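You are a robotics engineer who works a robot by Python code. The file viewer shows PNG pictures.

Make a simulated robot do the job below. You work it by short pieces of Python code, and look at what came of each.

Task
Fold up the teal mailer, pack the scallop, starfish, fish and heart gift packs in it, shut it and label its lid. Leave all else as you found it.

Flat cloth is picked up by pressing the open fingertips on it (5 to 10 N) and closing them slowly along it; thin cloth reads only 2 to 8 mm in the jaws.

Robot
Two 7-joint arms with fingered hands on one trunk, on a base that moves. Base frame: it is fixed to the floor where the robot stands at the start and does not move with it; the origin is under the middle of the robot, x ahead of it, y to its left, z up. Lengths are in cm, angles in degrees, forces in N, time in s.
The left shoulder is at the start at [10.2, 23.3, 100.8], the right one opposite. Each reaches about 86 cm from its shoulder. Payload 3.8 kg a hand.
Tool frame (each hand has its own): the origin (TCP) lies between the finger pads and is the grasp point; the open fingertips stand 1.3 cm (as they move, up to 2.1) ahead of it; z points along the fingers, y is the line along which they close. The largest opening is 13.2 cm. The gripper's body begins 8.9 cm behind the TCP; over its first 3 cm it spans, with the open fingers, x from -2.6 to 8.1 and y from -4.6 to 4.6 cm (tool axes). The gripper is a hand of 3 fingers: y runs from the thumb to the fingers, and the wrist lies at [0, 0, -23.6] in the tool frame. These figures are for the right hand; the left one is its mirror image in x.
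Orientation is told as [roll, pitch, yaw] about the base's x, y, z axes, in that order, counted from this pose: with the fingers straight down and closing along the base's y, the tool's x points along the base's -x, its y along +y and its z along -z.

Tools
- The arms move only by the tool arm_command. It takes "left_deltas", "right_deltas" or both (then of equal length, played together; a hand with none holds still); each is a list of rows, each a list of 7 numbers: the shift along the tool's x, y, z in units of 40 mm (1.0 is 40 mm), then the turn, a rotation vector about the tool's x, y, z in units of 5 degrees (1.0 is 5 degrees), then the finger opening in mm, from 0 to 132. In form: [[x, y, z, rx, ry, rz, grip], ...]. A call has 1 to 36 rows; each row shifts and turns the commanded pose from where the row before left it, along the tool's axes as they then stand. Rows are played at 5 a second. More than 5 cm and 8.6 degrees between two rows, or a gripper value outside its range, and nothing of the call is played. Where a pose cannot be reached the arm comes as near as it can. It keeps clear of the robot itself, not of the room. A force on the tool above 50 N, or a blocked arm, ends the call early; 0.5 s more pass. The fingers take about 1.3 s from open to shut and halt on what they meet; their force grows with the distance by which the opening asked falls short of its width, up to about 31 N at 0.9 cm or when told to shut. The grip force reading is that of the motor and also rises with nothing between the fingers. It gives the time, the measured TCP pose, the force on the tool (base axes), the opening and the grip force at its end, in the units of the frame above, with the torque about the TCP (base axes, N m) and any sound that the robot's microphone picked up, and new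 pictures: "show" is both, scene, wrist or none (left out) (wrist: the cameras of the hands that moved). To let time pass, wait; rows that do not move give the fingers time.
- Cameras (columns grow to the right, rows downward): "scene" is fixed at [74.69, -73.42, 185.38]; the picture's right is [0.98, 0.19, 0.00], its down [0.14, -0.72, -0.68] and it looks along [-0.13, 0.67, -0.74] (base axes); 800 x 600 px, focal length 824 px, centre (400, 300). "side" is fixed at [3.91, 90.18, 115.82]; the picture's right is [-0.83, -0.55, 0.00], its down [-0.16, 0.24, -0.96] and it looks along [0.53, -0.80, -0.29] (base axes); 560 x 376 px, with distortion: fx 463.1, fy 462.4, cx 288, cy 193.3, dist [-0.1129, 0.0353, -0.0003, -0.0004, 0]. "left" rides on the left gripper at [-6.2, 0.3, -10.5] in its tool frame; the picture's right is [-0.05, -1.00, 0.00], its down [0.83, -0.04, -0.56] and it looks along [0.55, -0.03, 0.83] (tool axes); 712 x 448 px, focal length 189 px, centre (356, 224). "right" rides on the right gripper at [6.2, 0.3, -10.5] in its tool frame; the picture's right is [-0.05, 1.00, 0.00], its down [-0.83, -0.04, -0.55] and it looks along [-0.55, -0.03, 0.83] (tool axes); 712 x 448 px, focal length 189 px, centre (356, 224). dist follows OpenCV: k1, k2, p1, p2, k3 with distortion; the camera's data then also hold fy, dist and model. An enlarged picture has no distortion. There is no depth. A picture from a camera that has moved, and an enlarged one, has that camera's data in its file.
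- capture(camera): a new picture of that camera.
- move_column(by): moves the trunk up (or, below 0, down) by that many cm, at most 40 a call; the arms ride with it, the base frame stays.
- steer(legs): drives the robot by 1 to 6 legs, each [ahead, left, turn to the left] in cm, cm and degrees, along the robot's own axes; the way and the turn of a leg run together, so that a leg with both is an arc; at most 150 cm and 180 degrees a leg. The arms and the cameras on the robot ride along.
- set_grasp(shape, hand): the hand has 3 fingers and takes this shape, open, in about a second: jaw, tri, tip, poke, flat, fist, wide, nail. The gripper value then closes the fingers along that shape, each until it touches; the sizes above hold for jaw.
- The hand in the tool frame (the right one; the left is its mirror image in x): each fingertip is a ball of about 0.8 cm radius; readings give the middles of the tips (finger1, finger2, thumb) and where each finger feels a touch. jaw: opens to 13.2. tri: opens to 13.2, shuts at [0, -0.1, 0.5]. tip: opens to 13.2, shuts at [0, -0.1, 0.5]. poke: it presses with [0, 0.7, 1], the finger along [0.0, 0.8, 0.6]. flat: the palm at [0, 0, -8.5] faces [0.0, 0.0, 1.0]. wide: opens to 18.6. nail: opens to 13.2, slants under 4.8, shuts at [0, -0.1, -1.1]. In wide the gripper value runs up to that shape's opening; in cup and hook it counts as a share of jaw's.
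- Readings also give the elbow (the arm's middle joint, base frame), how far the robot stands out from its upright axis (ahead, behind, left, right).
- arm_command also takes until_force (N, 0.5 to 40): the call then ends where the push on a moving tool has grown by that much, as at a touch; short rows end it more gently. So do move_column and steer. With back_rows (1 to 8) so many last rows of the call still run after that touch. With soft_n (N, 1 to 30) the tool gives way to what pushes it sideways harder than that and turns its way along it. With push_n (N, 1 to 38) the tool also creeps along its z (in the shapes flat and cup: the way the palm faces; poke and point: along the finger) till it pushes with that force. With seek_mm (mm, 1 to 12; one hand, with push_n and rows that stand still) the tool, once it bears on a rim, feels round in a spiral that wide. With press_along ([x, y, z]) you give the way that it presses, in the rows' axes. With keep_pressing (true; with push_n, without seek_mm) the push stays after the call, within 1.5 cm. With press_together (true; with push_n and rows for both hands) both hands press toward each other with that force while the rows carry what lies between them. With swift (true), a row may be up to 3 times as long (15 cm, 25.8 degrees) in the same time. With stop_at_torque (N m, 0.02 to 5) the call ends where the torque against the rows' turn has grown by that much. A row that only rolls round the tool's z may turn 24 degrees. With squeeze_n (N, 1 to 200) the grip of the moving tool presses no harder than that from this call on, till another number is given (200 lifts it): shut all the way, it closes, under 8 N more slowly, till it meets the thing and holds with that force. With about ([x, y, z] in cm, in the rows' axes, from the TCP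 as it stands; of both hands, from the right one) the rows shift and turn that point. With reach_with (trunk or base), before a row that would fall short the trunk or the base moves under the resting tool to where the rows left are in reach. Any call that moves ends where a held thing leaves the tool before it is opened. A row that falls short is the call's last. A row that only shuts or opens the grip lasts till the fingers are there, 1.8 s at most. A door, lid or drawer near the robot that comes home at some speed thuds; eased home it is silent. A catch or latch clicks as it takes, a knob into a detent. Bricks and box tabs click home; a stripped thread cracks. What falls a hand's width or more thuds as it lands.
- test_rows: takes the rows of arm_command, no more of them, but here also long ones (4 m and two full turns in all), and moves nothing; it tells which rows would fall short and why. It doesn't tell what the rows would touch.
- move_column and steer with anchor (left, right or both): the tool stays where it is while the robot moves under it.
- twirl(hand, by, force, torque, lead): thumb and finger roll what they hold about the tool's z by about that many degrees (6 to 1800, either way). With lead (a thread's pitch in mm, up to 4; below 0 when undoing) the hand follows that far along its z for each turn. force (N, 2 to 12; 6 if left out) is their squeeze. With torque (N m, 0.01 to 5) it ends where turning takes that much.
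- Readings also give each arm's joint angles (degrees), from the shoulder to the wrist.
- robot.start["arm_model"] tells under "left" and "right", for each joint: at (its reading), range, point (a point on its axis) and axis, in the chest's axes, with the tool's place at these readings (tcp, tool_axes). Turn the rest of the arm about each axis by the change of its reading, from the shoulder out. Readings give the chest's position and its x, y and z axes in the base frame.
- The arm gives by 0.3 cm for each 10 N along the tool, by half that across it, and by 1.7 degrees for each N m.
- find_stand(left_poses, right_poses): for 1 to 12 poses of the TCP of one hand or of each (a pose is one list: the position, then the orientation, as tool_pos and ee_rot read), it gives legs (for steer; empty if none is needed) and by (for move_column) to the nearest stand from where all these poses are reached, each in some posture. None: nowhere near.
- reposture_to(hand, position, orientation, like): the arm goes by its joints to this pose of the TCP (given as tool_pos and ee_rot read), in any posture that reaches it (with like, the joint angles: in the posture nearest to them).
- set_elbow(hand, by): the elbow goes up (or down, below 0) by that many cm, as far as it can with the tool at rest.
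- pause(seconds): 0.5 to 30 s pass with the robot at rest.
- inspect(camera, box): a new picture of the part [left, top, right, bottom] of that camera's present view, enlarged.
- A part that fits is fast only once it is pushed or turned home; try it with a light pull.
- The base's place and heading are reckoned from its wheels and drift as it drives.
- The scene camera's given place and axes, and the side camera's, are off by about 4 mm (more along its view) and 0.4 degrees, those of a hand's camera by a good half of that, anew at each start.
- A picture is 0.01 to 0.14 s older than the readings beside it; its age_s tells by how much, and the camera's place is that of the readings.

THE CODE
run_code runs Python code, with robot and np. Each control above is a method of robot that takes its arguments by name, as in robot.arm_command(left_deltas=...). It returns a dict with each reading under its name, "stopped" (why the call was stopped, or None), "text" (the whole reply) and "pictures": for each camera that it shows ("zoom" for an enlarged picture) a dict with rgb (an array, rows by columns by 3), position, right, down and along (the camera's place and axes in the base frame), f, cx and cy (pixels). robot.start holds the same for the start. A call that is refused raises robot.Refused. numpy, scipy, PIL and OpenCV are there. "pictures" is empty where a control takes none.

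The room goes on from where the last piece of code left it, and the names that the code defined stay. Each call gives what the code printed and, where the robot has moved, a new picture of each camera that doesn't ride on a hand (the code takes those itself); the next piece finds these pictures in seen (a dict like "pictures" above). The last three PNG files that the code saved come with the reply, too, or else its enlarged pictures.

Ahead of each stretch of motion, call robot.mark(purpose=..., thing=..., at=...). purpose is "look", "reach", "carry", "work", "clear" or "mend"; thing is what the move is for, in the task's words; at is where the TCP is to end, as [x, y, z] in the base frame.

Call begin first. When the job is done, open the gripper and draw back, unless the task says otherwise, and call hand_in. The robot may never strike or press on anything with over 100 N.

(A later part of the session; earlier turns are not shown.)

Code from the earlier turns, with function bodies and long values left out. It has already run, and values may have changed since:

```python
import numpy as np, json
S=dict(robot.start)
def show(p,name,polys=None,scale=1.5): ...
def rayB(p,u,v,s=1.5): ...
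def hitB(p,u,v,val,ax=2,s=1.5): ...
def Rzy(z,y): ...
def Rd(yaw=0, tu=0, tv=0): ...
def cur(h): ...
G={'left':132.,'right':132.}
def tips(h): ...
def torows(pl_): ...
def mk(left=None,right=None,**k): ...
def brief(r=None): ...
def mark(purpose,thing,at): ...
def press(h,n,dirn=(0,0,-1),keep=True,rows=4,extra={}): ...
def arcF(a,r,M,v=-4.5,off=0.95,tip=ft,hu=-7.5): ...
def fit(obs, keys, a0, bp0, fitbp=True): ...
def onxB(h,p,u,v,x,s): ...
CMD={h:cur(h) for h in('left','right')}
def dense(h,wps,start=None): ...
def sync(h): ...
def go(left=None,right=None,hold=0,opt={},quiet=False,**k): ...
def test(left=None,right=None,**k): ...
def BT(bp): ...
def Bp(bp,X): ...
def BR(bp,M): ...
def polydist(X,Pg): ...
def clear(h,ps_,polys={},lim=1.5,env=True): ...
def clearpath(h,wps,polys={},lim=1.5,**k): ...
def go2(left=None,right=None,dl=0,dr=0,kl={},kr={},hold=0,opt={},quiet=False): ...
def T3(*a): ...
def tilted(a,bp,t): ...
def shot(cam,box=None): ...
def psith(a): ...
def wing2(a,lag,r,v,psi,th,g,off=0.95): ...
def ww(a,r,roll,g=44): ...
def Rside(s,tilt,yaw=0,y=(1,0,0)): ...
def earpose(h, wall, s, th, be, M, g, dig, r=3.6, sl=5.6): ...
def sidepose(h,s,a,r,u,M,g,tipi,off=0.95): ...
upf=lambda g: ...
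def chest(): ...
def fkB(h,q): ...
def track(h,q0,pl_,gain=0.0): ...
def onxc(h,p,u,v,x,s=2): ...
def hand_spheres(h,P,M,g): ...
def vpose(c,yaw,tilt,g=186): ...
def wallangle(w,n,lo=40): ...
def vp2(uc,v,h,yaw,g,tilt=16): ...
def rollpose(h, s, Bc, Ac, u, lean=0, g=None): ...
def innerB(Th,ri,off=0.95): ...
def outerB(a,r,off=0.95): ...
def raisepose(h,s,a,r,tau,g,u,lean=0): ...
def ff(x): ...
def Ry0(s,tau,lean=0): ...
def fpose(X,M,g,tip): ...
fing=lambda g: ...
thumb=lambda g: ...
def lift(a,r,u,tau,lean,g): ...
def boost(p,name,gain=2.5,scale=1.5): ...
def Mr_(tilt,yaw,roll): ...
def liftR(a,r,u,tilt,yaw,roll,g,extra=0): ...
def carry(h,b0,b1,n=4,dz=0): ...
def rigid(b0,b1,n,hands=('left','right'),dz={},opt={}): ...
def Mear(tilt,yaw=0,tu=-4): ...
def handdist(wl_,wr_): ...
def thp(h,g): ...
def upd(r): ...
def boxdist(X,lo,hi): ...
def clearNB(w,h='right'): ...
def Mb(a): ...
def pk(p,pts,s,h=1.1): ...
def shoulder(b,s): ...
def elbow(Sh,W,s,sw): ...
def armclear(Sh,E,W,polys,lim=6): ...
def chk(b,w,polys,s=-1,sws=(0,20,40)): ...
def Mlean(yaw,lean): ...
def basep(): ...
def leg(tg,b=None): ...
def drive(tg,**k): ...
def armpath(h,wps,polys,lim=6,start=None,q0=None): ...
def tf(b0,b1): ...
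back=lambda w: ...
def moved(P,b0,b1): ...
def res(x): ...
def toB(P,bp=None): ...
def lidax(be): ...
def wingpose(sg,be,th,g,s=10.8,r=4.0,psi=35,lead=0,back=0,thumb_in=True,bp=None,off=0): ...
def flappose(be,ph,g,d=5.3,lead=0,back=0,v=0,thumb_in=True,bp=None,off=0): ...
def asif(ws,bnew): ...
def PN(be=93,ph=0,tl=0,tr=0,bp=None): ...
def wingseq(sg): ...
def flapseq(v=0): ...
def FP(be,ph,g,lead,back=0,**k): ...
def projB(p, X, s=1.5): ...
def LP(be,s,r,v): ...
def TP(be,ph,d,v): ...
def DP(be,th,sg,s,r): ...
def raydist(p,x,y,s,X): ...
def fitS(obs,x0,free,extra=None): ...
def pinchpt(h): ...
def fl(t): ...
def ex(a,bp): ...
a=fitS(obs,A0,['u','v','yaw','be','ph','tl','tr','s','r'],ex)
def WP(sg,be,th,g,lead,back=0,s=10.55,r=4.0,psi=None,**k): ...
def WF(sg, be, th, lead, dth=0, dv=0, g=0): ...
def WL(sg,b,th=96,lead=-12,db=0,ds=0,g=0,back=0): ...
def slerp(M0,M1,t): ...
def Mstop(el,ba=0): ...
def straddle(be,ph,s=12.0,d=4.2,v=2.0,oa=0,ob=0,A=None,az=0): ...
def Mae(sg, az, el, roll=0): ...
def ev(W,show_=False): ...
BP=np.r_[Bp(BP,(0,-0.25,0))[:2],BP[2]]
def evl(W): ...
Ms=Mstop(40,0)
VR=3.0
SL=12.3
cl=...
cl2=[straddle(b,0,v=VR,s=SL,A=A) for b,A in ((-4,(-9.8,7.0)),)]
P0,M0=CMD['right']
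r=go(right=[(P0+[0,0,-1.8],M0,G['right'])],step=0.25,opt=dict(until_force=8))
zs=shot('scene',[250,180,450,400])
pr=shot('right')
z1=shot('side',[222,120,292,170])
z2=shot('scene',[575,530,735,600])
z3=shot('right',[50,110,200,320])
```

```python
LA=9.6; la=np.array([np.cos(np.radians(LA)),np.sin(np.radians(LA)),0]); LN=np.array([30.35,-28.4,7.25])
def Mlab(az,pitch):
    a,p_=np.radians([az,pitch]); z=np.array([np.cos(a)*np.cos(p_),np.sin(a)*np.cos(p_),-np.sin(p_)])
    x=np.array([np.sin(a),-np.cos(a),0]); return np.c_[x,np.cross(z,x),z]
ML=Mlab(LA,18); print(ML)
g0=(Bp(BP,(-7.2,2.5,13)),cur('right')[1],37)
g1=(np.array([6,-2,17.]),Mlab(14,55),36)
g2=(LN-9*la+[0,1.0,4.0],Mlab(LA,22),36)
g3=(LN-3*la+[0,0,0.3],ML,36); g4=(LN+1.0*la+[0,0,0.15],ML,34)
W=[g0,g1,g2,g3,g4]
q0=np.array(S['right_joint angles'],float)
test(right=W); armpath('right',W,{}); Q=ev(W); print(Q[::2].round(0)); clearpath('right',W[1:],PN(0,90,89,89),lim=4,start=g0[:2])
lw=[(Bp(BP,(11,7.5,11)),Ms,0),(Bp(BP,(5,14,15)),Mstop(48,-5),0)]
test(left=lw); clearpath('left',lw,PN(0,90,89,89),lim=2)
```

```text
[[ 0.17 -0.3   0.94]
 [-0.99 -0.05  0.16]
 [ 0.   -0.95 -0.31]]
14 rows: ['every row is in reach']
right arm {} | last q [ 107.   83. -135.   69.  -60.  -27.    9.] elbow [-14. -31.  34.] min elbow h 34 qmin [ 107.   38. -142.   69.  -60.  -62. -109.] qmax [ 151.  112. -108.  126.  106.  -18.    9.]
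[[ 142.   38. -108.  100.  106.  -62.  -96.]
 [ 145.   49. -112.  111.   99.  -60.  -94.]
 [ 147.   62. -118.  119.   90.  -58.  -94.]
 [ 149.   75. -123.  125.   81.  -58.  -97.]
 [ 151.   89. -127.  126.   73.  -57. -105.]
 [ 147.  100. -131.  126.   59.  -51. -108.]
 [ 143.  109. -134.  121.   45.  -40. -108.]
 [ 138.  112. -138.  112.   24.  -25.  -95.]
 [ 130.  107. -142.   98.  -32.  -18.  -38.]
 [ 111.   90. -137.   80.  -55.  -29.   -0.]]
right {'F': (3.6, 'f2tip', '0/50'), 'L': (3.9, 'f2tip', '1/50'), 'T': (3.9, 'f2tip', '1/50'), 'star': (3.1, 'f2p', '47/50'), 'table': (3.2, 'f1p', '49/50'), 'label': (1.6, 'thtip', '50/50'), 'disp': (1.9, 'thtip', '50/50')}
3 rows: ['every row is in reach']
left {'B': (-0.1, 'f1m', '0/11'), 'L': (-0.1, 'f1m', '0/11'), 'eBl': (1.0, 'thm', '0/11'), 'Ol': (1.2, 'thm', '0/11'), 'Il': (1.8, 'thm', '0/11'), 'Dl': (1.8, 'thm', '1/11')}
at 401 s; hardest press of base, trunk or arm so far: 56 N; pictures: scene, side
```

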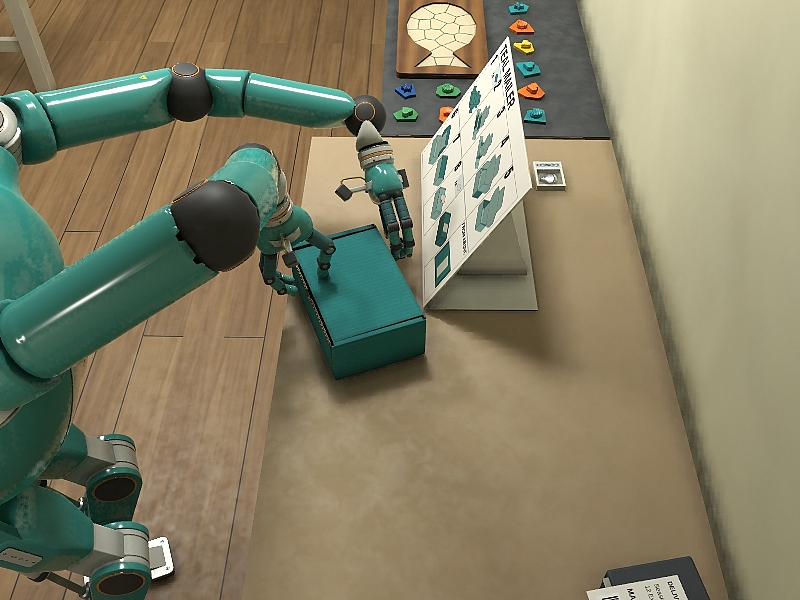

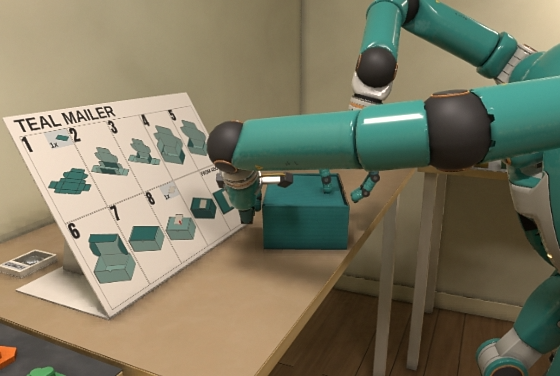

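```python
mark('clear','teal mailer',g0[0])
r=go(left=lw,right=[g0,(Bp(BP,(-5,-8,15)),slerp(g0[1],g1[1],0.3),37)],step=2.2)
zs=shot('scene',[250,180,450,400]); show(zs,'zs.png',None,1.0)
pl=shot('left'); show(pl,'l.png',None)
```

```text
left 8 rows; off by [ 0.01 -0.16  0.17] 0.3 deg
right 8 rows; off by [0.14 0.14 0.02] 0.9 deg
stopped: None
   left joints allow a turn about the tool's z of: [120.0, -250.0]
   right joints allow a turn about the tool's z of: [280.0, -70.0]
   hardest press of base, trunk or arm so far: 56 N
   stops so far: 1
left [ 0.09 40.33 15.17] z [ 0.31 -0.6  -0.74] y [ 0.25 -0.7   0.67] F [ 0.44 -0.39 -0.2 ] T [0.04 0.02 0.  ] open 0.02 gf 25.2 q [103  68 -74  80 130 -61 -60] elb [-36.37  60.66  33.  ]
right [-1.85 16.55 15.02] z [ 0.32  0.09 -0.94] y [-0.9  -0.29 -0.33] F [ 0.03  0.71 -0.4 ] T [ 0.02 -0.01 -0.03] open 3.81 gf 0.1 q [ 145   55 -113  111   98  -61  -99] elb [-12.39 -13.17  48.36]
at 403 s; hardest press of base, trunk or arm so far: 56 N; pictures: scene, side, zs.png, l.png
```

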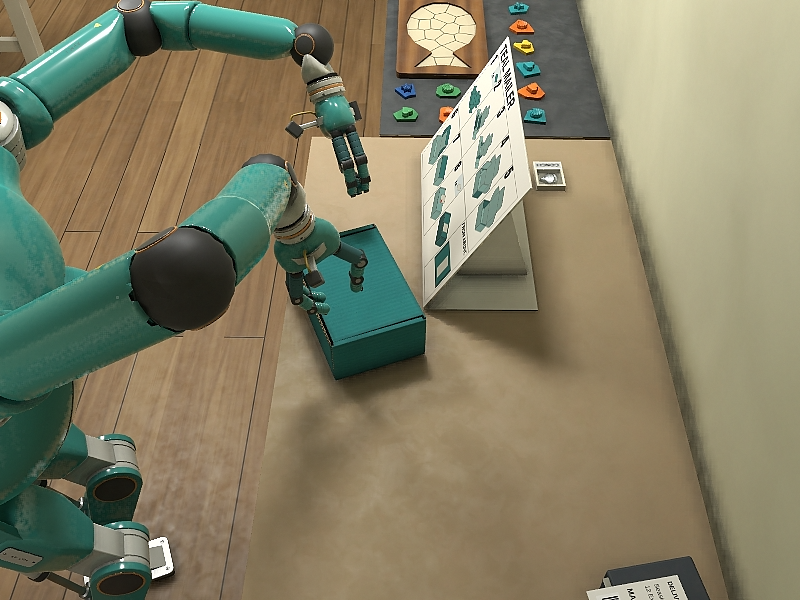

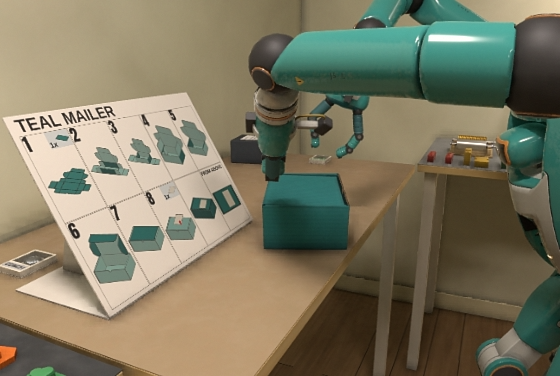

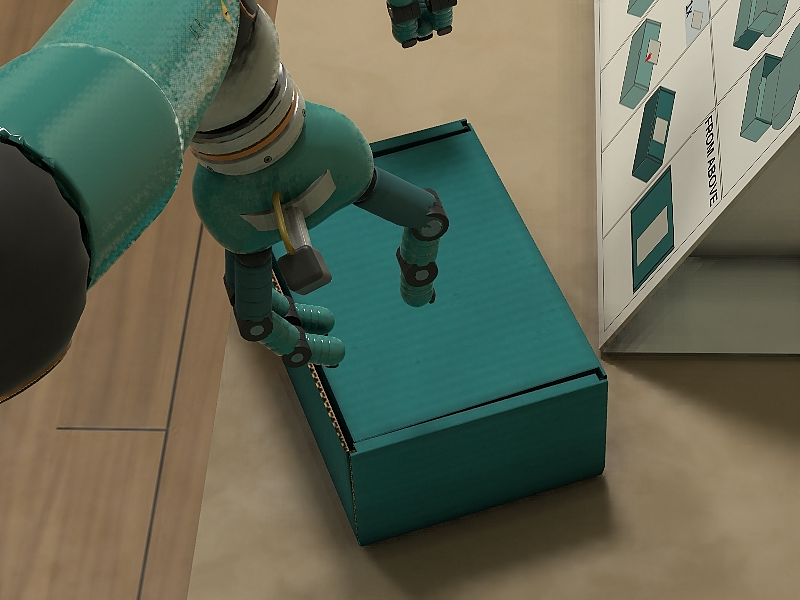

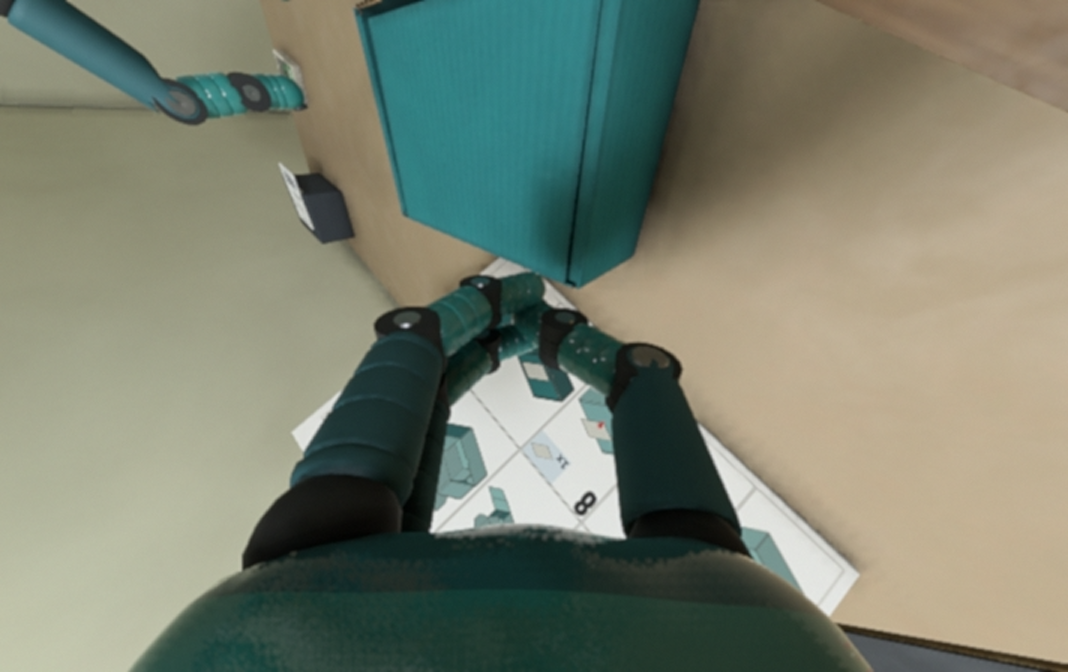

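```python
mark('reach','label',g4[0])
test(right=[g1,g2,g3,g4])
r=go(right=[g1,g2],step=3.5)
pr=shot('right'); show(pr,'r.png',None)
zr=shot('right',[260,110,460,270]); show(zr,'zr.png',None,1.5)
zs=shot('side',[215,115,335,180]); show(zs,'zs.png',None,1.5)
```

```text
11 rows: ['every row is in reach']
right 15 rows; off by [ 0.36 -0.03  0.18] 1.0 deg
stopped: None
   right joints allow a turn about the tool's z of: [210.0, -140.0]
   hardest press of base, trunk or arm so far: 56 N
   stops so far: 1
left [ 0.08 40.33 15.14] z [ 0.31 -0.6  -0.74] y [ 0.25 -0.7   0.67] F [ 0.06  0.29 -0.1 ] T [ 0.03  0.03 -0.03] open 0.02 gf 24.8 q [103  68 -74  80 130 -61 -61] elb [-36.65  59.98  32.86]
right [ 21.83 -28.93  11.43] z [ 0.91  0.16 -0.39] y [-0.38 -0.07 -0.92] F [ 0.   -0.51 -0.9 ] T [-0.01 -0.02  0.04] open 3.63 gf 0.0 q [ 110  108 -122   96  -33  -16  -36] elb [-23.44 -38.97  37.08]
at 407 s; hardest press of base, trunk or arm so far: 56 N; pictures: scene, side, r.png, zr.png, zs.png
```

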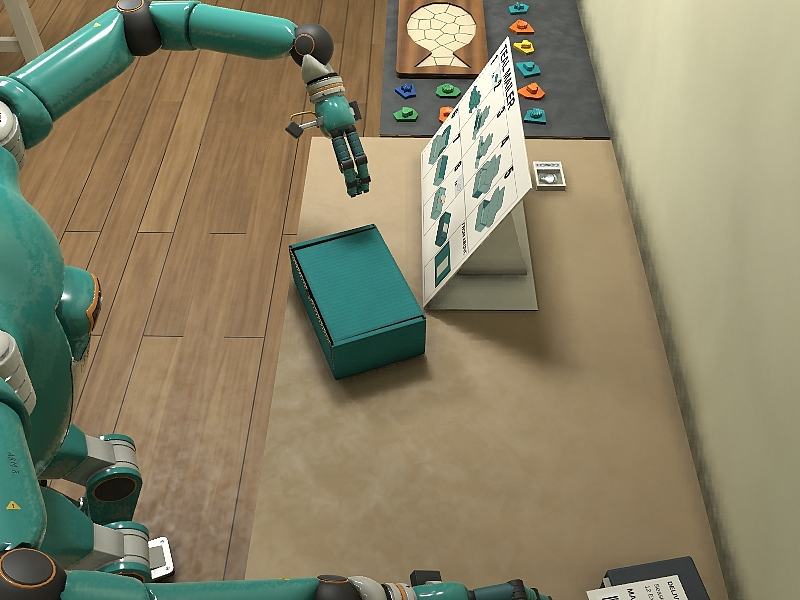

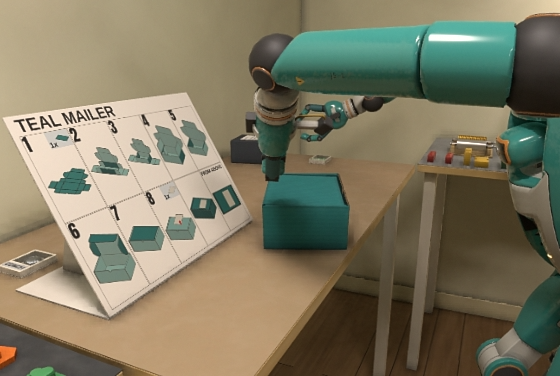

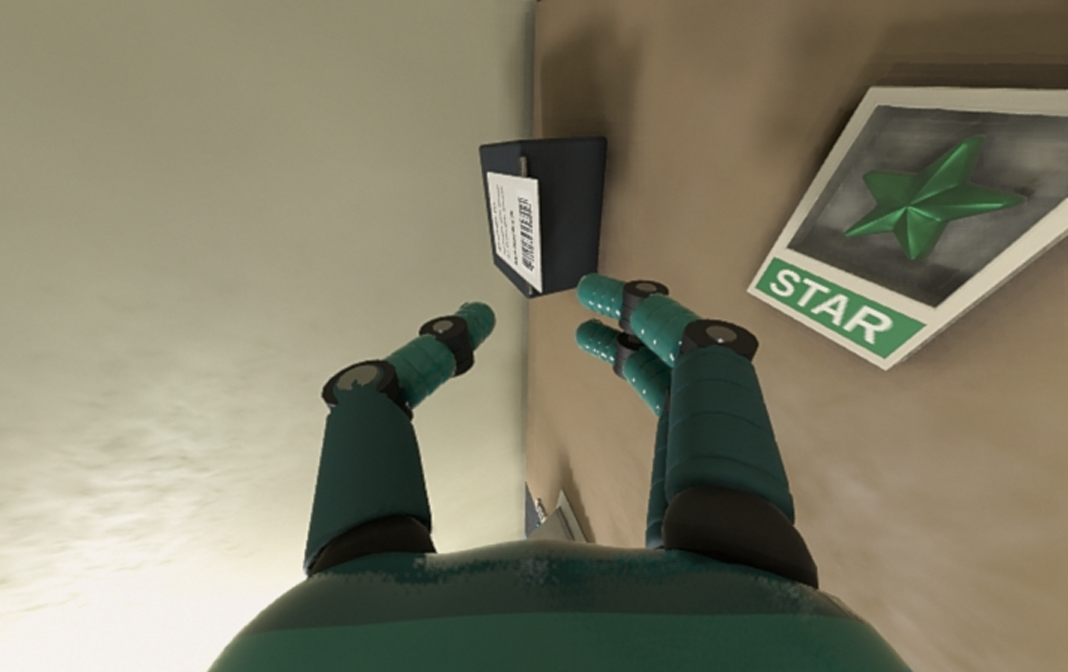

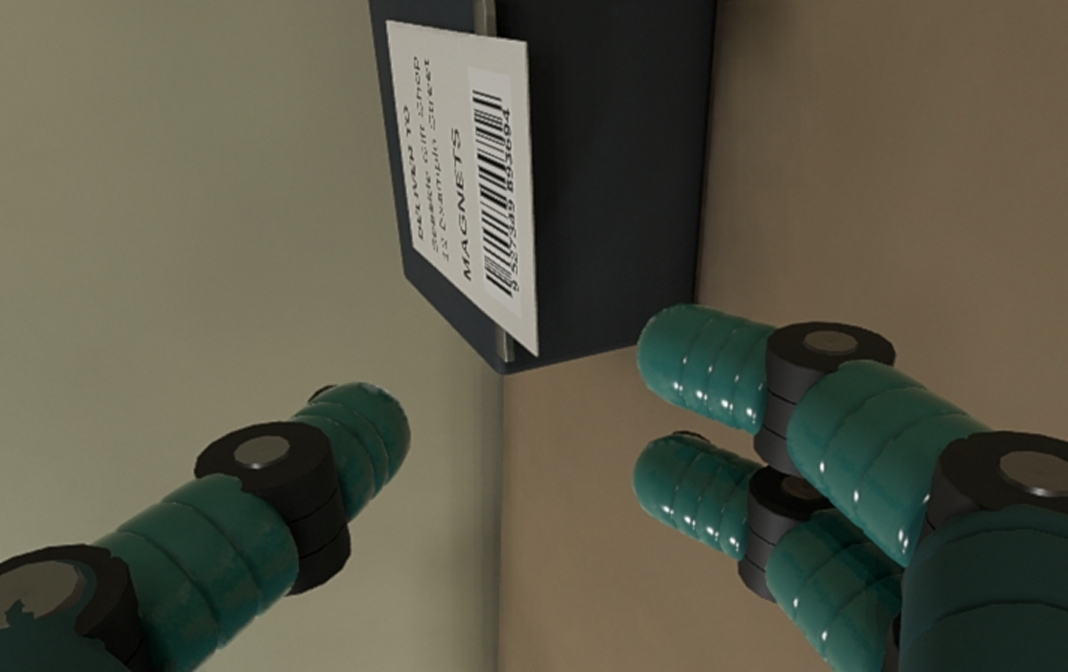

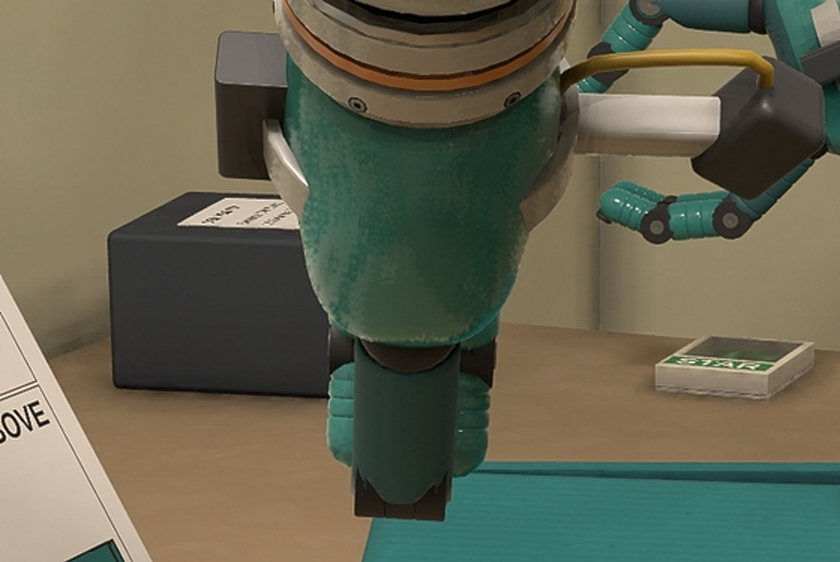

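```python
def tri2(*rs):
    A=np.zeros((3,3)); b=np.zeros(3)
    for o,d in rs:
        d=d/np.linalg.norm(d); Pm=np.eye(3)-np.outer(d,d); A+=Pm; b+=Pm@o
    X=np.linalg.solve(A,b); return X,[round(float(np.linalg.norm(np.cross(X-o,d/np.linalg.norm(d)))),2) for o,d in rs]
off=np.array([0.45,0.34,-0.06])
def sray(p,x,y,s): o,d=rayB(p,x,y,s); return (o-off,d)
NL,e=tri2(rayB(zr,538,355,1.5),sray(z2,57,556,1)); print('near left',NL,e)
FL,e=tri2(rayB(zr,413,247,1.5),sray(z2,511,476,1)); print('far left',FL,e)
print(np.linalg.norm(NL-FL),np.degrees(np.arctan2(*(FL-NL)[1::-1])))
for hh in (NL[2]-0.15,NL[2],NL[2]+0.15):
    C=np.array([hitB(zr,x,y,hh) for x,y in [(526,42),(538,355),(413,247),(387,21)]]); print(round(hh,2),C.round(2).tolist(),np.linalg.norm(C[0]-C[1]),np.linalg.norm(C[1]-C[2]))
print('bar',hitB(zr,514,361,NL[2]-0.3),hitB(z2,138,493,NL[2],s=1)-off)
```

```text
near left [ 29.45 -24.77   7.27] [0.18, 0.18]
far left [ 40.71 -22.72   7.33] [0.26, 0.26]
11.442002239402475 10.308383217014606
7.12 [[31.09, -31.84, 7.12], [29.76, -24.32, 7.12], [41.58, -21.98, 7.12], [42.71, -29.71, 7.12]] 7.64292451244099 12.05440125858153
7.27 [[30.76, -31.94, 7.27], [29.45, -24.55, 7.27], [41.05, -22.26, 7.27], [42.16, -29.84, 7.27]] 7.500404531732771 11.829619104574176
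7.42 [[30.42, -32.03, 7.42], [29.14, -24.79, 7.42], [40.52, -22.54, 7.42], [41.61, -29.97, 7.42]] 7.35788455102456 11.604836950566813
bar [ 31.74 -22.81   6.97] [ 31.71 -23.41   7.33]
at 407 s; hardest press of base, trunk or arm so far: 56 N; pictures: none, as the robot has not moved
```

```python
LA=10.2; la=np.array([np.cos(np.radians(LA)),np.sin(np.radians(LA)),0]); LN=np.array([30.05,-28.3,7.3])
ML=Mlab(LA,15)
Pg=LN+1.3*la-0.46*ML[:,2]
g3=(Pg-3.0*la+[0,0,0.4],ML,32); g4=(Pg,ML,28)
test(right=[g3,g4]); clearpath('right',[g3,g4],{},lim=3.5); armpath('right',[g3,g4],{})
mark('reach','label',Pg)
r=go(right=[g3,g4],step=1.5,opt=dict(until_force=2.5))
print([(t-LN)@la for t in tips('right')],tips('right')[:,2])
zr=shot('right',[260,110,460,270]); show(zr,'zr.png',None,1.5)
```

```text
2 rows: ['every row is in reach']
right {'label': (1.3, 'f1tip', '7/7'), 'star': (3.4, 'f2p', '4/7'), 'table': (3.0, 'f1p', '7/7'), 'disp': (1.9, 'thtip', '7/7')}
right arm {} | last q [  95.   87. -117.   70.  -62.  -26.    3.] elbow [-15. -33.  32.] min elbow h 32 qmin [  95.   87. -120.   70.  -62.  -28.  -16.] qmax [ 103.  100. -117.   89.  -49.  -23.    3.]
right 7 rows; off by [ 0.36  0.27 -0.  ] 1.2 deg
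stopped: None
   right joints allow a turn about the tool's z of: [360.0, -180.0]
   hardest press of base, trunk or arm so far: 56 N
   stops so far: 1
left [ 0.09 40.32 15.16] z [ 0.31 -0.6  -0.74] y [ 0.25 -0.7   0.67] F [-1.02 -0.52  0.2 ] T [ 0.    0.   -0.04] open 0.02 gf 25.2 q [103  68 -74  80 130 -61 -61] elb [-36.47  60.11  32.81]
right [ 31.25 -27.88   7.42] z [ 0.94  0.18 -0.28] y [-0.27 -0.05 -0.96] F [-0.39 -0.44 -0.4 ] T [0.01 0.02 0.03] open 2.87 gf 0.1 q [  95   87 -116   69  -64  -24    4] elb [-15.07 -32.94  31.72]
[np.float64(1.1347008342713987), np.float64(1.15839816358549), np.float64(2.3365429136730294)] [5.23 5.08 9.62]
at 411 s; hardest press of base, trunk or arm so far: 56 N; pictures: scene, side, zr.png
```

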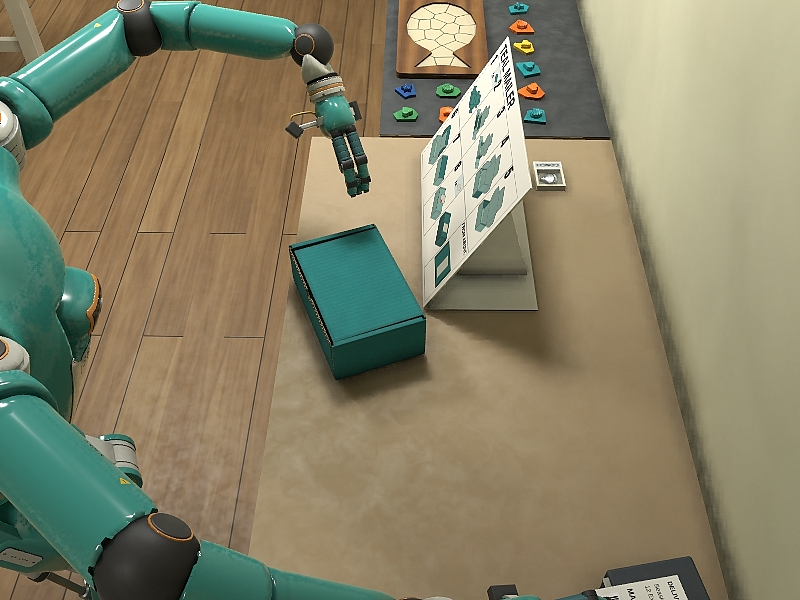

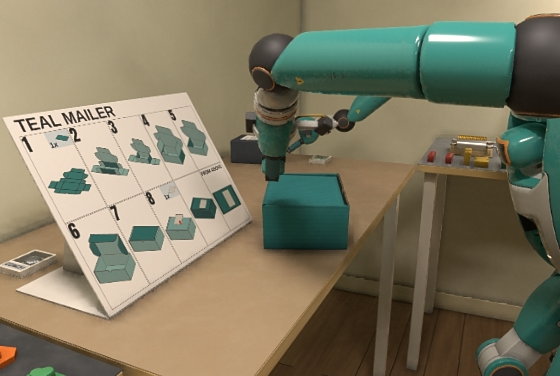

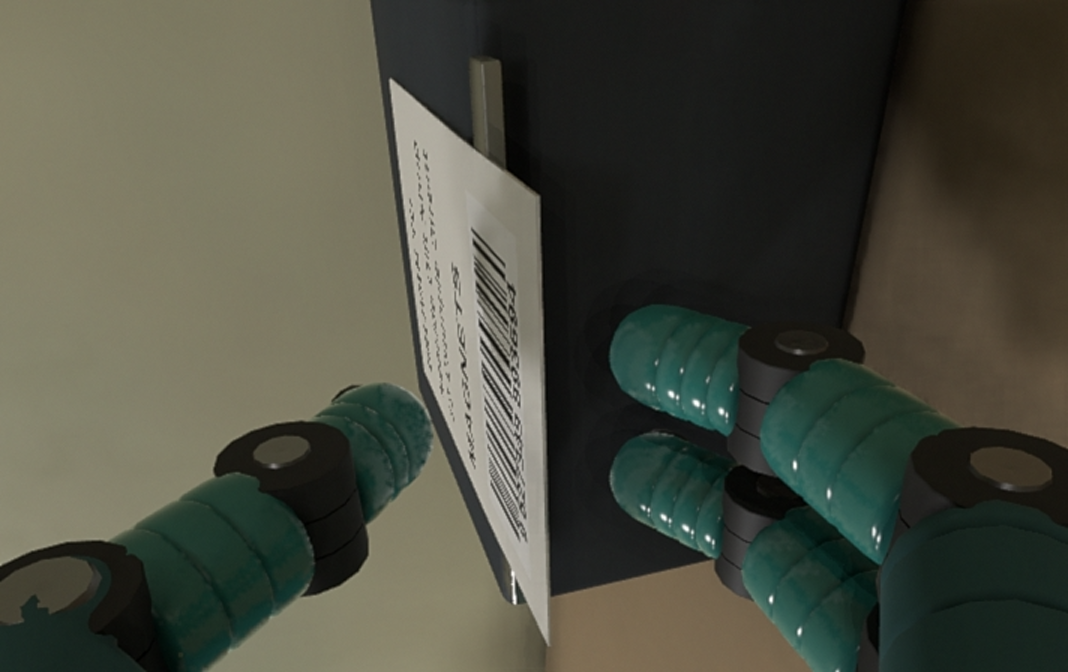

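```python
Pg2=Pg-0.2*la
mark('work','label',Pg2-2*la+[0,0,3])
r=go(right=[(Pg2,ML,0)],hold=1,opt=dict(squeeze_n=15))
zr=shot('right',[260,110,460,270]); show(zr,'zr0.png',None,1.5)
r=go(right=[(Pg2-1.5*la+[0,0,1.6],ML,0)],step=0.4,opt=dict(until_force=12))
print([l for l in r['text'].split('\n') if 'hear' in l or 'sound' in l])
zr=shot('right',[260,110,460,270]); show(zr,'zr.png',None,1.5)
```

```text
right 3 rows; off by [ 0.37  0.03 -0.06] 1.2 deg
stopped: None
   right_touch: [-, -, [0.05, -0.18, 0.66]]
   right joints allow a turn about the tool's z of: [360.0, -180.0]
   hardest press of base, trunk or arm so far: 56 N
   stops so far: 1
left [ 0.09 40.32 15.13] z [ 0.31 -0.6  -0.74] y [ 0.25 -0.7   0.67] F [-0.75  0.35  0.4 ] T [ 0.01 -0.02 -0.03] open 0.02 gf 25.1 q [103  68 -74  80 130 -61 -61] elb [-36.47  60.11  32.81]
right [ 31.06 -28.15   7.36] z [ 0.94  0.18 -0.28] y [-0.27 -0.06 -0.96] F [0.55 0.2  0.6 ] T [-0.02 -0.04  0.01] open 0.0 gf 0.0 q [  95   87 -116   70  -64  -24    4] elb [-15.24 -33.24  32.1 ]
right 6 rows; off by [ 0.4   0.15 -0.01] 1.2 deg
stopped: None
   right_touch: [[1.19, -0.04, 0.4], [-1.2, -0.12, 0.34], [-0.03, -0.07, 0.28]]
   right joints allow a turn about the tool's z of: [360.0, -180.0]
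   hardest press of base, trunk or arm so far: 56 N
   stops so far: 1
left [ 0.09 40.32 15.13] z [ 0.31 -0.6  -0.74] y [ 0.25 -0.7   0.67] F [ 0.1  -0.02 -0.1 ] T [-0.05 -0.    0.01] open 0.02 gf 24.5 q [103  68 -74  80 130 -61 -61] elb [-36.47  60.11  32.81]
right [ 29.62 -28.3    9.01] z [ 0.94  0.18 -0.28] y [-0.27 -0.05 -0.96] F [-0.18  0.14  0.  ] T [0.01 0.01 0.01] open 0.0 gf 15.5 q [  97   91 -116   75  -61  -24   -1] elb [-16.72 -34.43  33.12]
[]
at 414 s; hardest press of base, trunk or arm so far: 56 N; pictures: scene, side, zr0.png, zr.png
```

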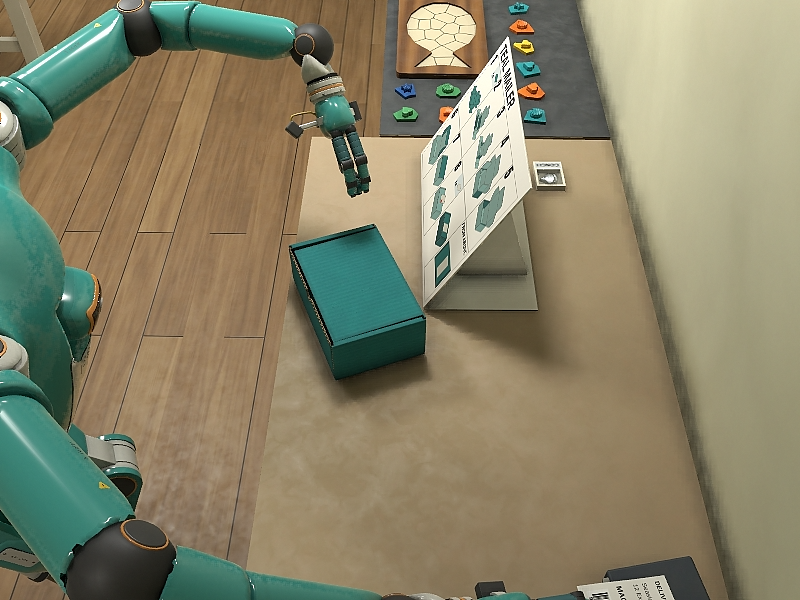

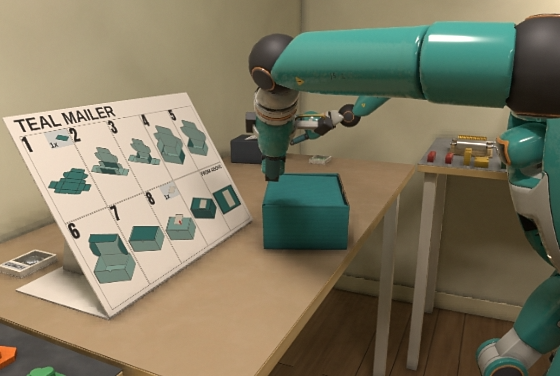

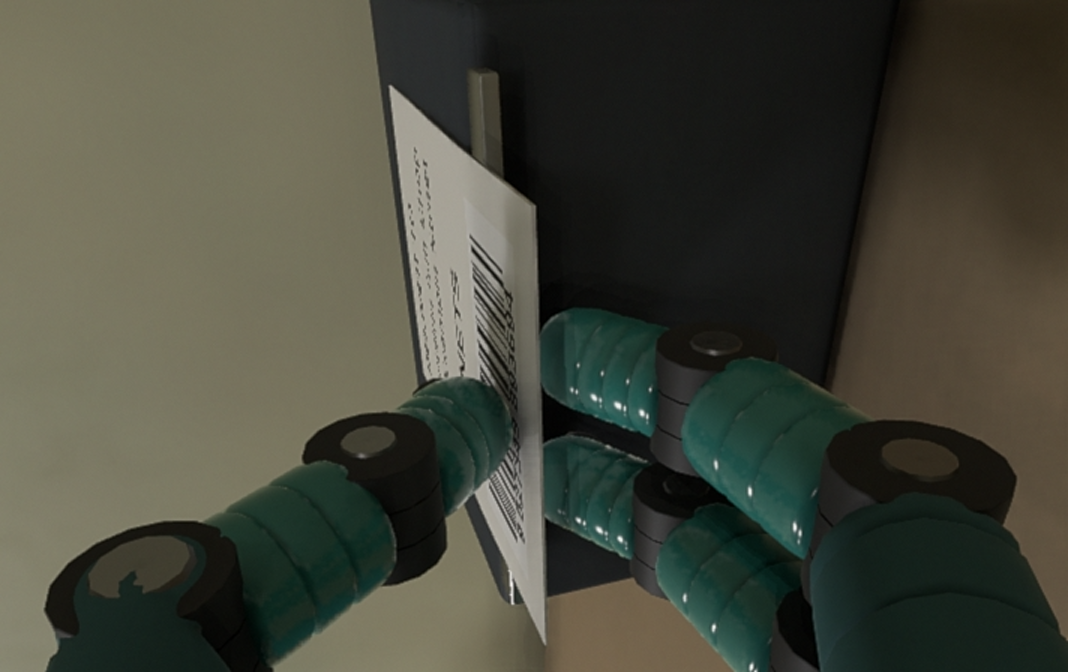

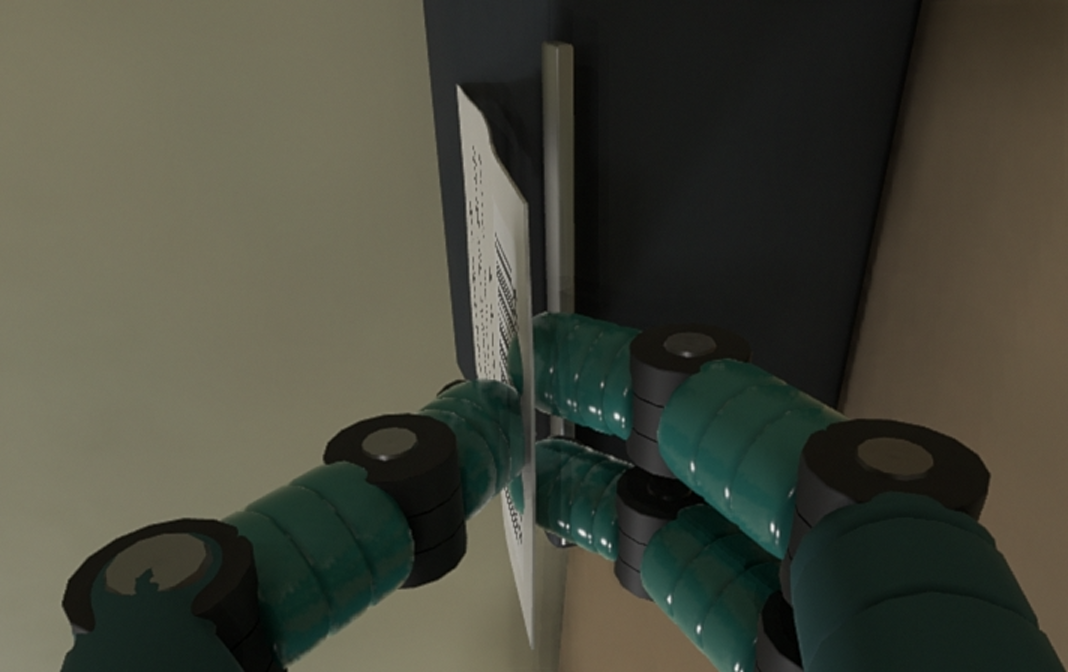

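```python
mark('carry','label',Bp(BP,(-4.5,0,10.5)))
w=[(Pg2-4*la+[0,0.5,6.5],ML,0),(Pg2-9*la+[0,7,10],Mlab(12,18),0)]
test(right=w)
r=go(right=w,step=1.5,opt=dict(until_force=10))
pr=shot('right'); show(pr,'r.png',None)
zs=shot('scene',[440,440,680,600]); show(zs,'zs.png',None,1.0)
zl=shot('left',[130,60,260,180]); show(zl,'zl.png',None,1.0)
```

```text
3 rows: ['every row is in reach']
right 10 rows; off by [ 0.42  0.09 -0.08] 0.8 deg
stopped: None
   right_touch: [[1.24, 0.11, 0.47], [-0.99, -0.08, 0.39], [-0.06, -0.11, 0.45]]
   right joints allow a turn about the tool's z of: [240.0, -110.0]
   hardest press of base, trunk or arm so far: 56 N
   stops so far: 1
left [ 0.09 40.33 15.12] z [ 0.31 -0.6  -0.74] y [ 0.25 -0.7   0.67] F [1.02 0.52 0.3 ] T [0.02 0.02 0.  ] open 0.02 gf 25.2 q [103  68 -74  80 130 -61 -61] elb [-36.47  60.11  32.81]
right [ 22.26 -22.69  17.34] z [ 0.93  0.2  -0.32] y [-0.31 -0.07 -0.95] F [-0.3   0.57  0.2 ] T [0.01 0.01 0.  ] open 0.0 gf 14.5 q [ 122  108 -123  104   -9  -20  -63] elb [-23.93 -38.96  38.  ]
at 420 s; hardest press of base, trunk or arm so far: 56 N; pictures: scene, side, r.png, zs.png, zl.png
```

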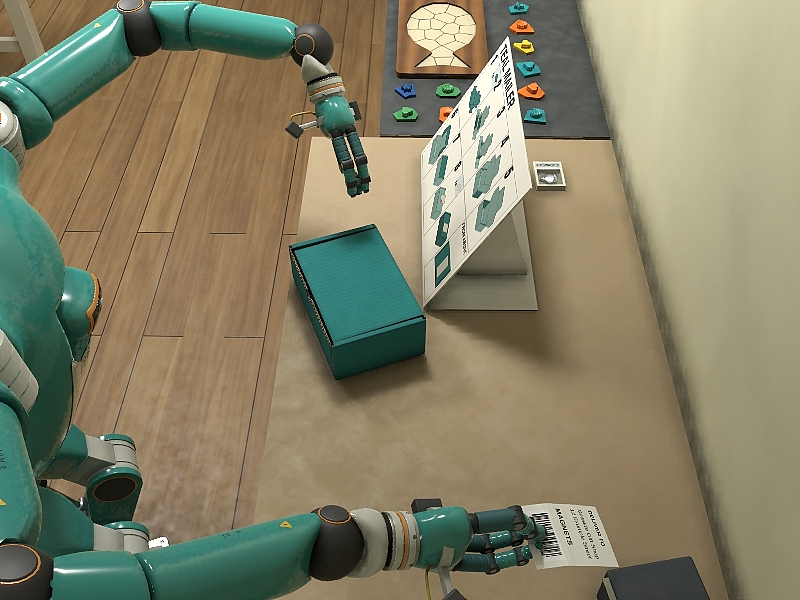

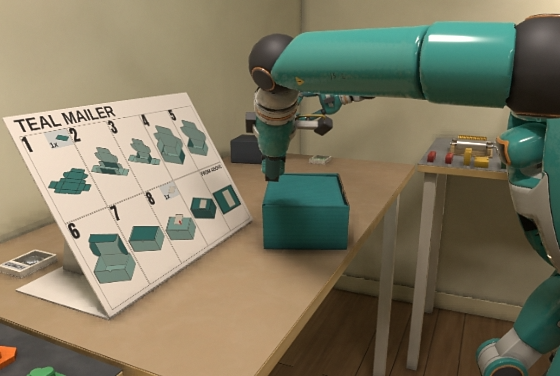

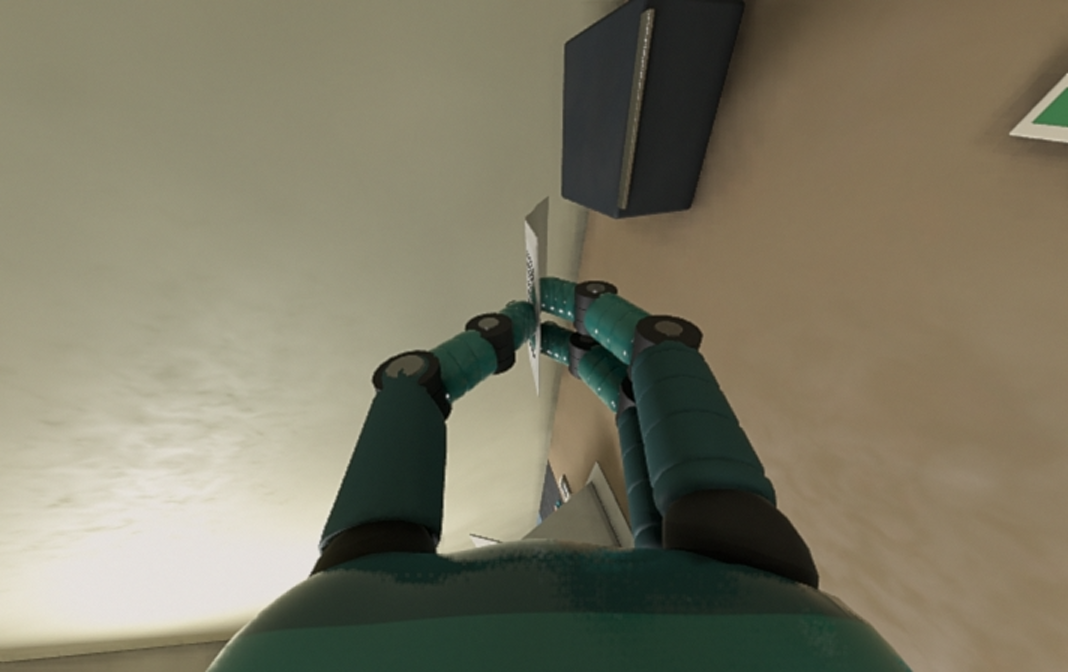

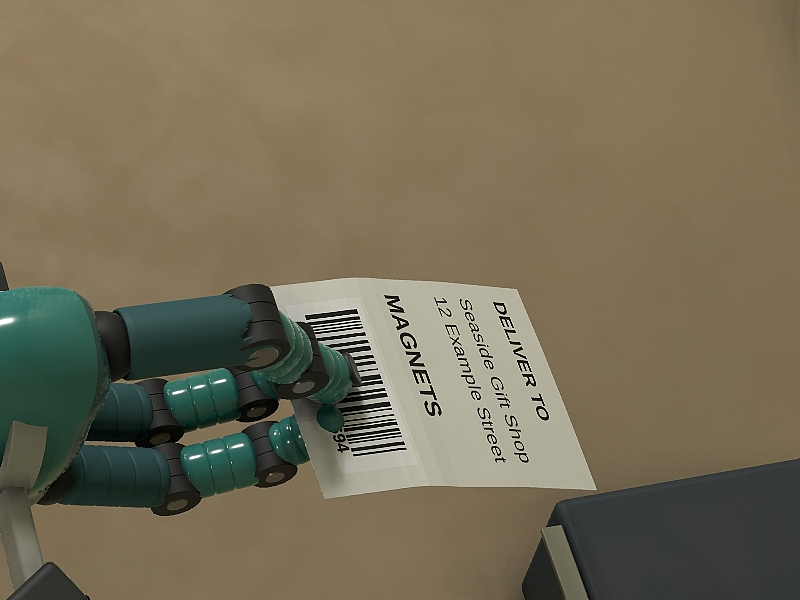

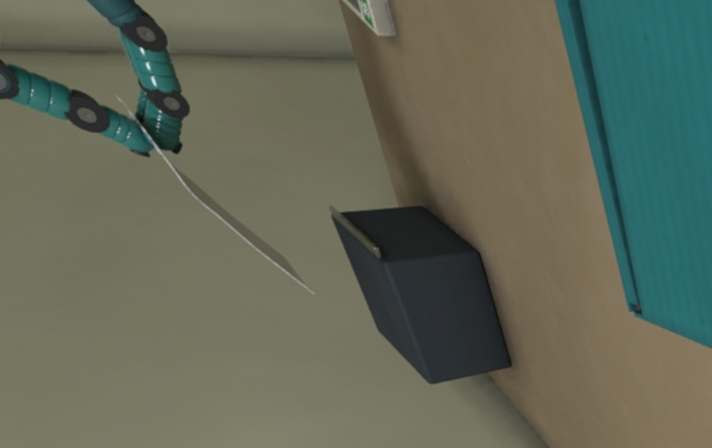

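```python
Pr,Mr=cur('right')
def tool(X): return (X-Pr)@Mr
for nm,rs in [('nearL',[sray(zs,273,286,1),rayB(zl,117,96,1),rayB(pr,538,396,1.5)]),('hingeL',[sray(zs,366,278,1),rayB(zl,189,191,1)]),('farL',[sray(zs,517,289,1),rayB(zl,314,294,1)]),
              ('hingeR',[sray(zs,432,486,1),rayB(pr,525,219,1.5)]),('farR',[sray(zs,596,490,1),rayB(pr,549,196,1.5)]),('nearR',[sray(zs,324,498,1),rayB(pr,537,241,1.5)])]:
    X,e=tri2(*rs); print(nm,X.round(2),tool(X).round(2),e)
zb=shot('scene',[270,210,450,390]); show(zb,'zb.png',None,1.0)
zs2=shot('side',[240,160,370,260]); show(zs2,'zs2.png',None,1.5)
```

```text
nearL [ 20.36 -20.04  17.96] [-2.99 -0.2  -1.44] [0.94, 0.85, 0.19]
hingeL [ 24.44 -18.83  17.03] [-3.31 -0.67  2.88] [0.21, 0.21]
farL [ 30.82 -17.04  13.23] [-3.74  0.82 10.36] [0.03, 0.03]
hingeR [ 25.92 -25.77  16.54] [ 3.79 -0.15  3.04] [0.25, 0.25]
farR [ 32.37 -24.25  12.85] [ 3.64  1.23 10.49] [0.21, 0.21]
nearR [ 22.17 -26.6   17.32] [ 3.8   0.33 -0.85] [0.2, 0.2]
at 420 s; hardest press of base, trunk or arm so far: 56 N; pictures: zb.png, zs2.png
```

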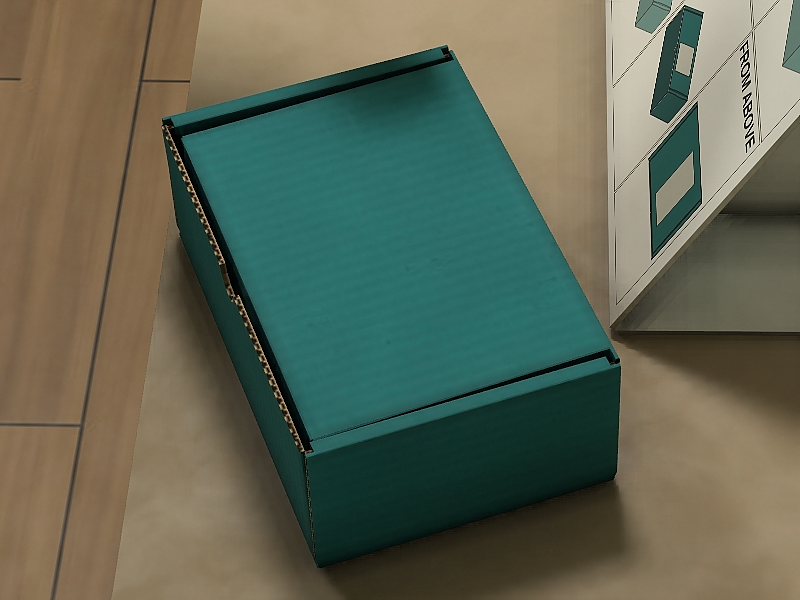

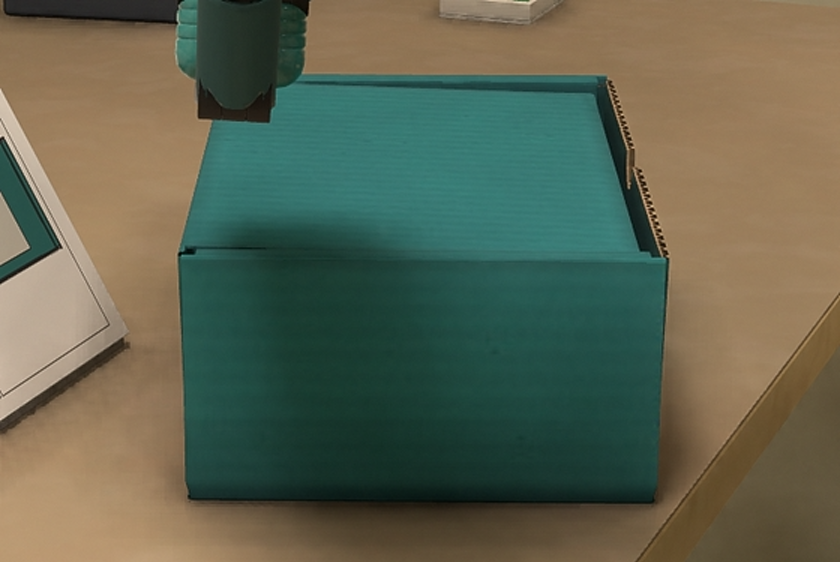

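```python
obs=[(zb,164,119,1,(-7.7,11.6,8.25),1),(zb,447,46,1,(7.6,11.6,8.25),1),(zb,621,366,1,(7.6,-11.6,8.25),1),(zb,306,457,1,(-7.7,-11.6,8.25),1),(zb,318,566,1,(-7.55,-11.6,-0.15),1),(zb,614,478,1,(7.55,-11.6,-0.15),1)]
A0=dict(a); A0.update(ou=0.45,ov=0.34,oh=-0.06)
a2=fitS(obs,A0,['u','v','yaw'])
BP=np.array([a2['u'],a2['v'],a2['yaw']])
for xy,hh in [((182,137),7.7),((455,58),8.25),((612,348),8.25),((312,441),7.7)]: print(toB(hitB(zb,*xy,hh-0.06,s=1)-off).round(2))
show(shot('left'),'l.png',PN(-2,90,89,89))
AZ=BP[2]-2.3
def labpose(hinge_u,hinge_h,pitch,g=0,v=0):
    M=Mlab(AZ,pitch); Hh=Bp(BP,(hinge_u,v,hinge_h))
    return (Hh-M@np.array([0.24,-0.35,2.95]),M,g)
c1=(np.array([8,-3,19.]),Mlab(15,25),0); c2=labpose(-0.2,14.6,24)
c3=labpose(-0.1,12.4,25); c4=labpose(-0.9,10.4,34); c5=labpose(-1.2,8.9,42)
q0=np.array(S['right_joint angles'],float)
W=[c1,c2,c3,c4,c5]
test(right=W); Q=ev(W); print(Q[::3].round(0),Q[-1].round(0)); armpath('right',W,PN(-2,90,89,89))
for w_ in (c4,c5,labpose(-1.2,8.6,45)): print(clear('right',w_,PN(-1,90,89,89),lim=1.5))
```

```text
{'u': 0.1, 'v': 25.51, 'yaw': 21.03, 'be': 87.01, 'ph': 50.79, 'd': 5.21, 'vr': 1.41, 'tl': -0.56, 's': 10.55, 'r': 4.02, 'ou': 0.45, 'ov': 0.34, 'oh': -0.06, 'tr': 0.13}
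res [0.14 0.14 0.14 0.13 0.12 0.11] [ 0.33 -0.01 -0.06]
[-6.97 10.61  7.7 ]
[ 7.54 10.63  8.25]
[  7.55 -10.59   8.25]
[ -6.98 -10.49   7.7 ]
11 rows: ['every row is in reach']
[[ 125.  111. -123.  113.   -1.  -26.  -72.]
 [ 129.  108. -121.  131.   13.  -46.  -81.]
 [ 131.   92. -117.  142.   19.  -67.  -73.]
 [ 130.   66. -112.  140.   25.  -84.  -60.]
 [ 129.   42. -105.  129.   33.  -93.  -54.]
 [ 126.   40. -100.  121.   49.  -82.  -63.]] [ 126.   40. -100.  121.   49.  -82.  -63.]
right arm {} | last q [ 126.   40. -100.  121.   49.  -82.  -63.] elbow [-8. -6. 39.] min elbow h 38 qmin [ 125.   37. -123.  112.   -1.  -95.  -81.] qmax [ 131.  111. -100.  142.   49.  -26.  -54.]
{'F': (1.3, 'f2m'), 'L': (1.3, 'f2m'), 'T': (1.4, 'f1m')}
{'F': (0.7, 'f2m'), 'L': (0.4, 'f2m'), 'T': (0.6, 'f1m')}
{'F': (0.7, 'f2m'), 'L': (0.4, 'f2m'), 'T': (0.6, 'f1m')}
at 420 s; hardest press of base, trunk or arm so far: 56 N; pictures: scene, side, l.png
```

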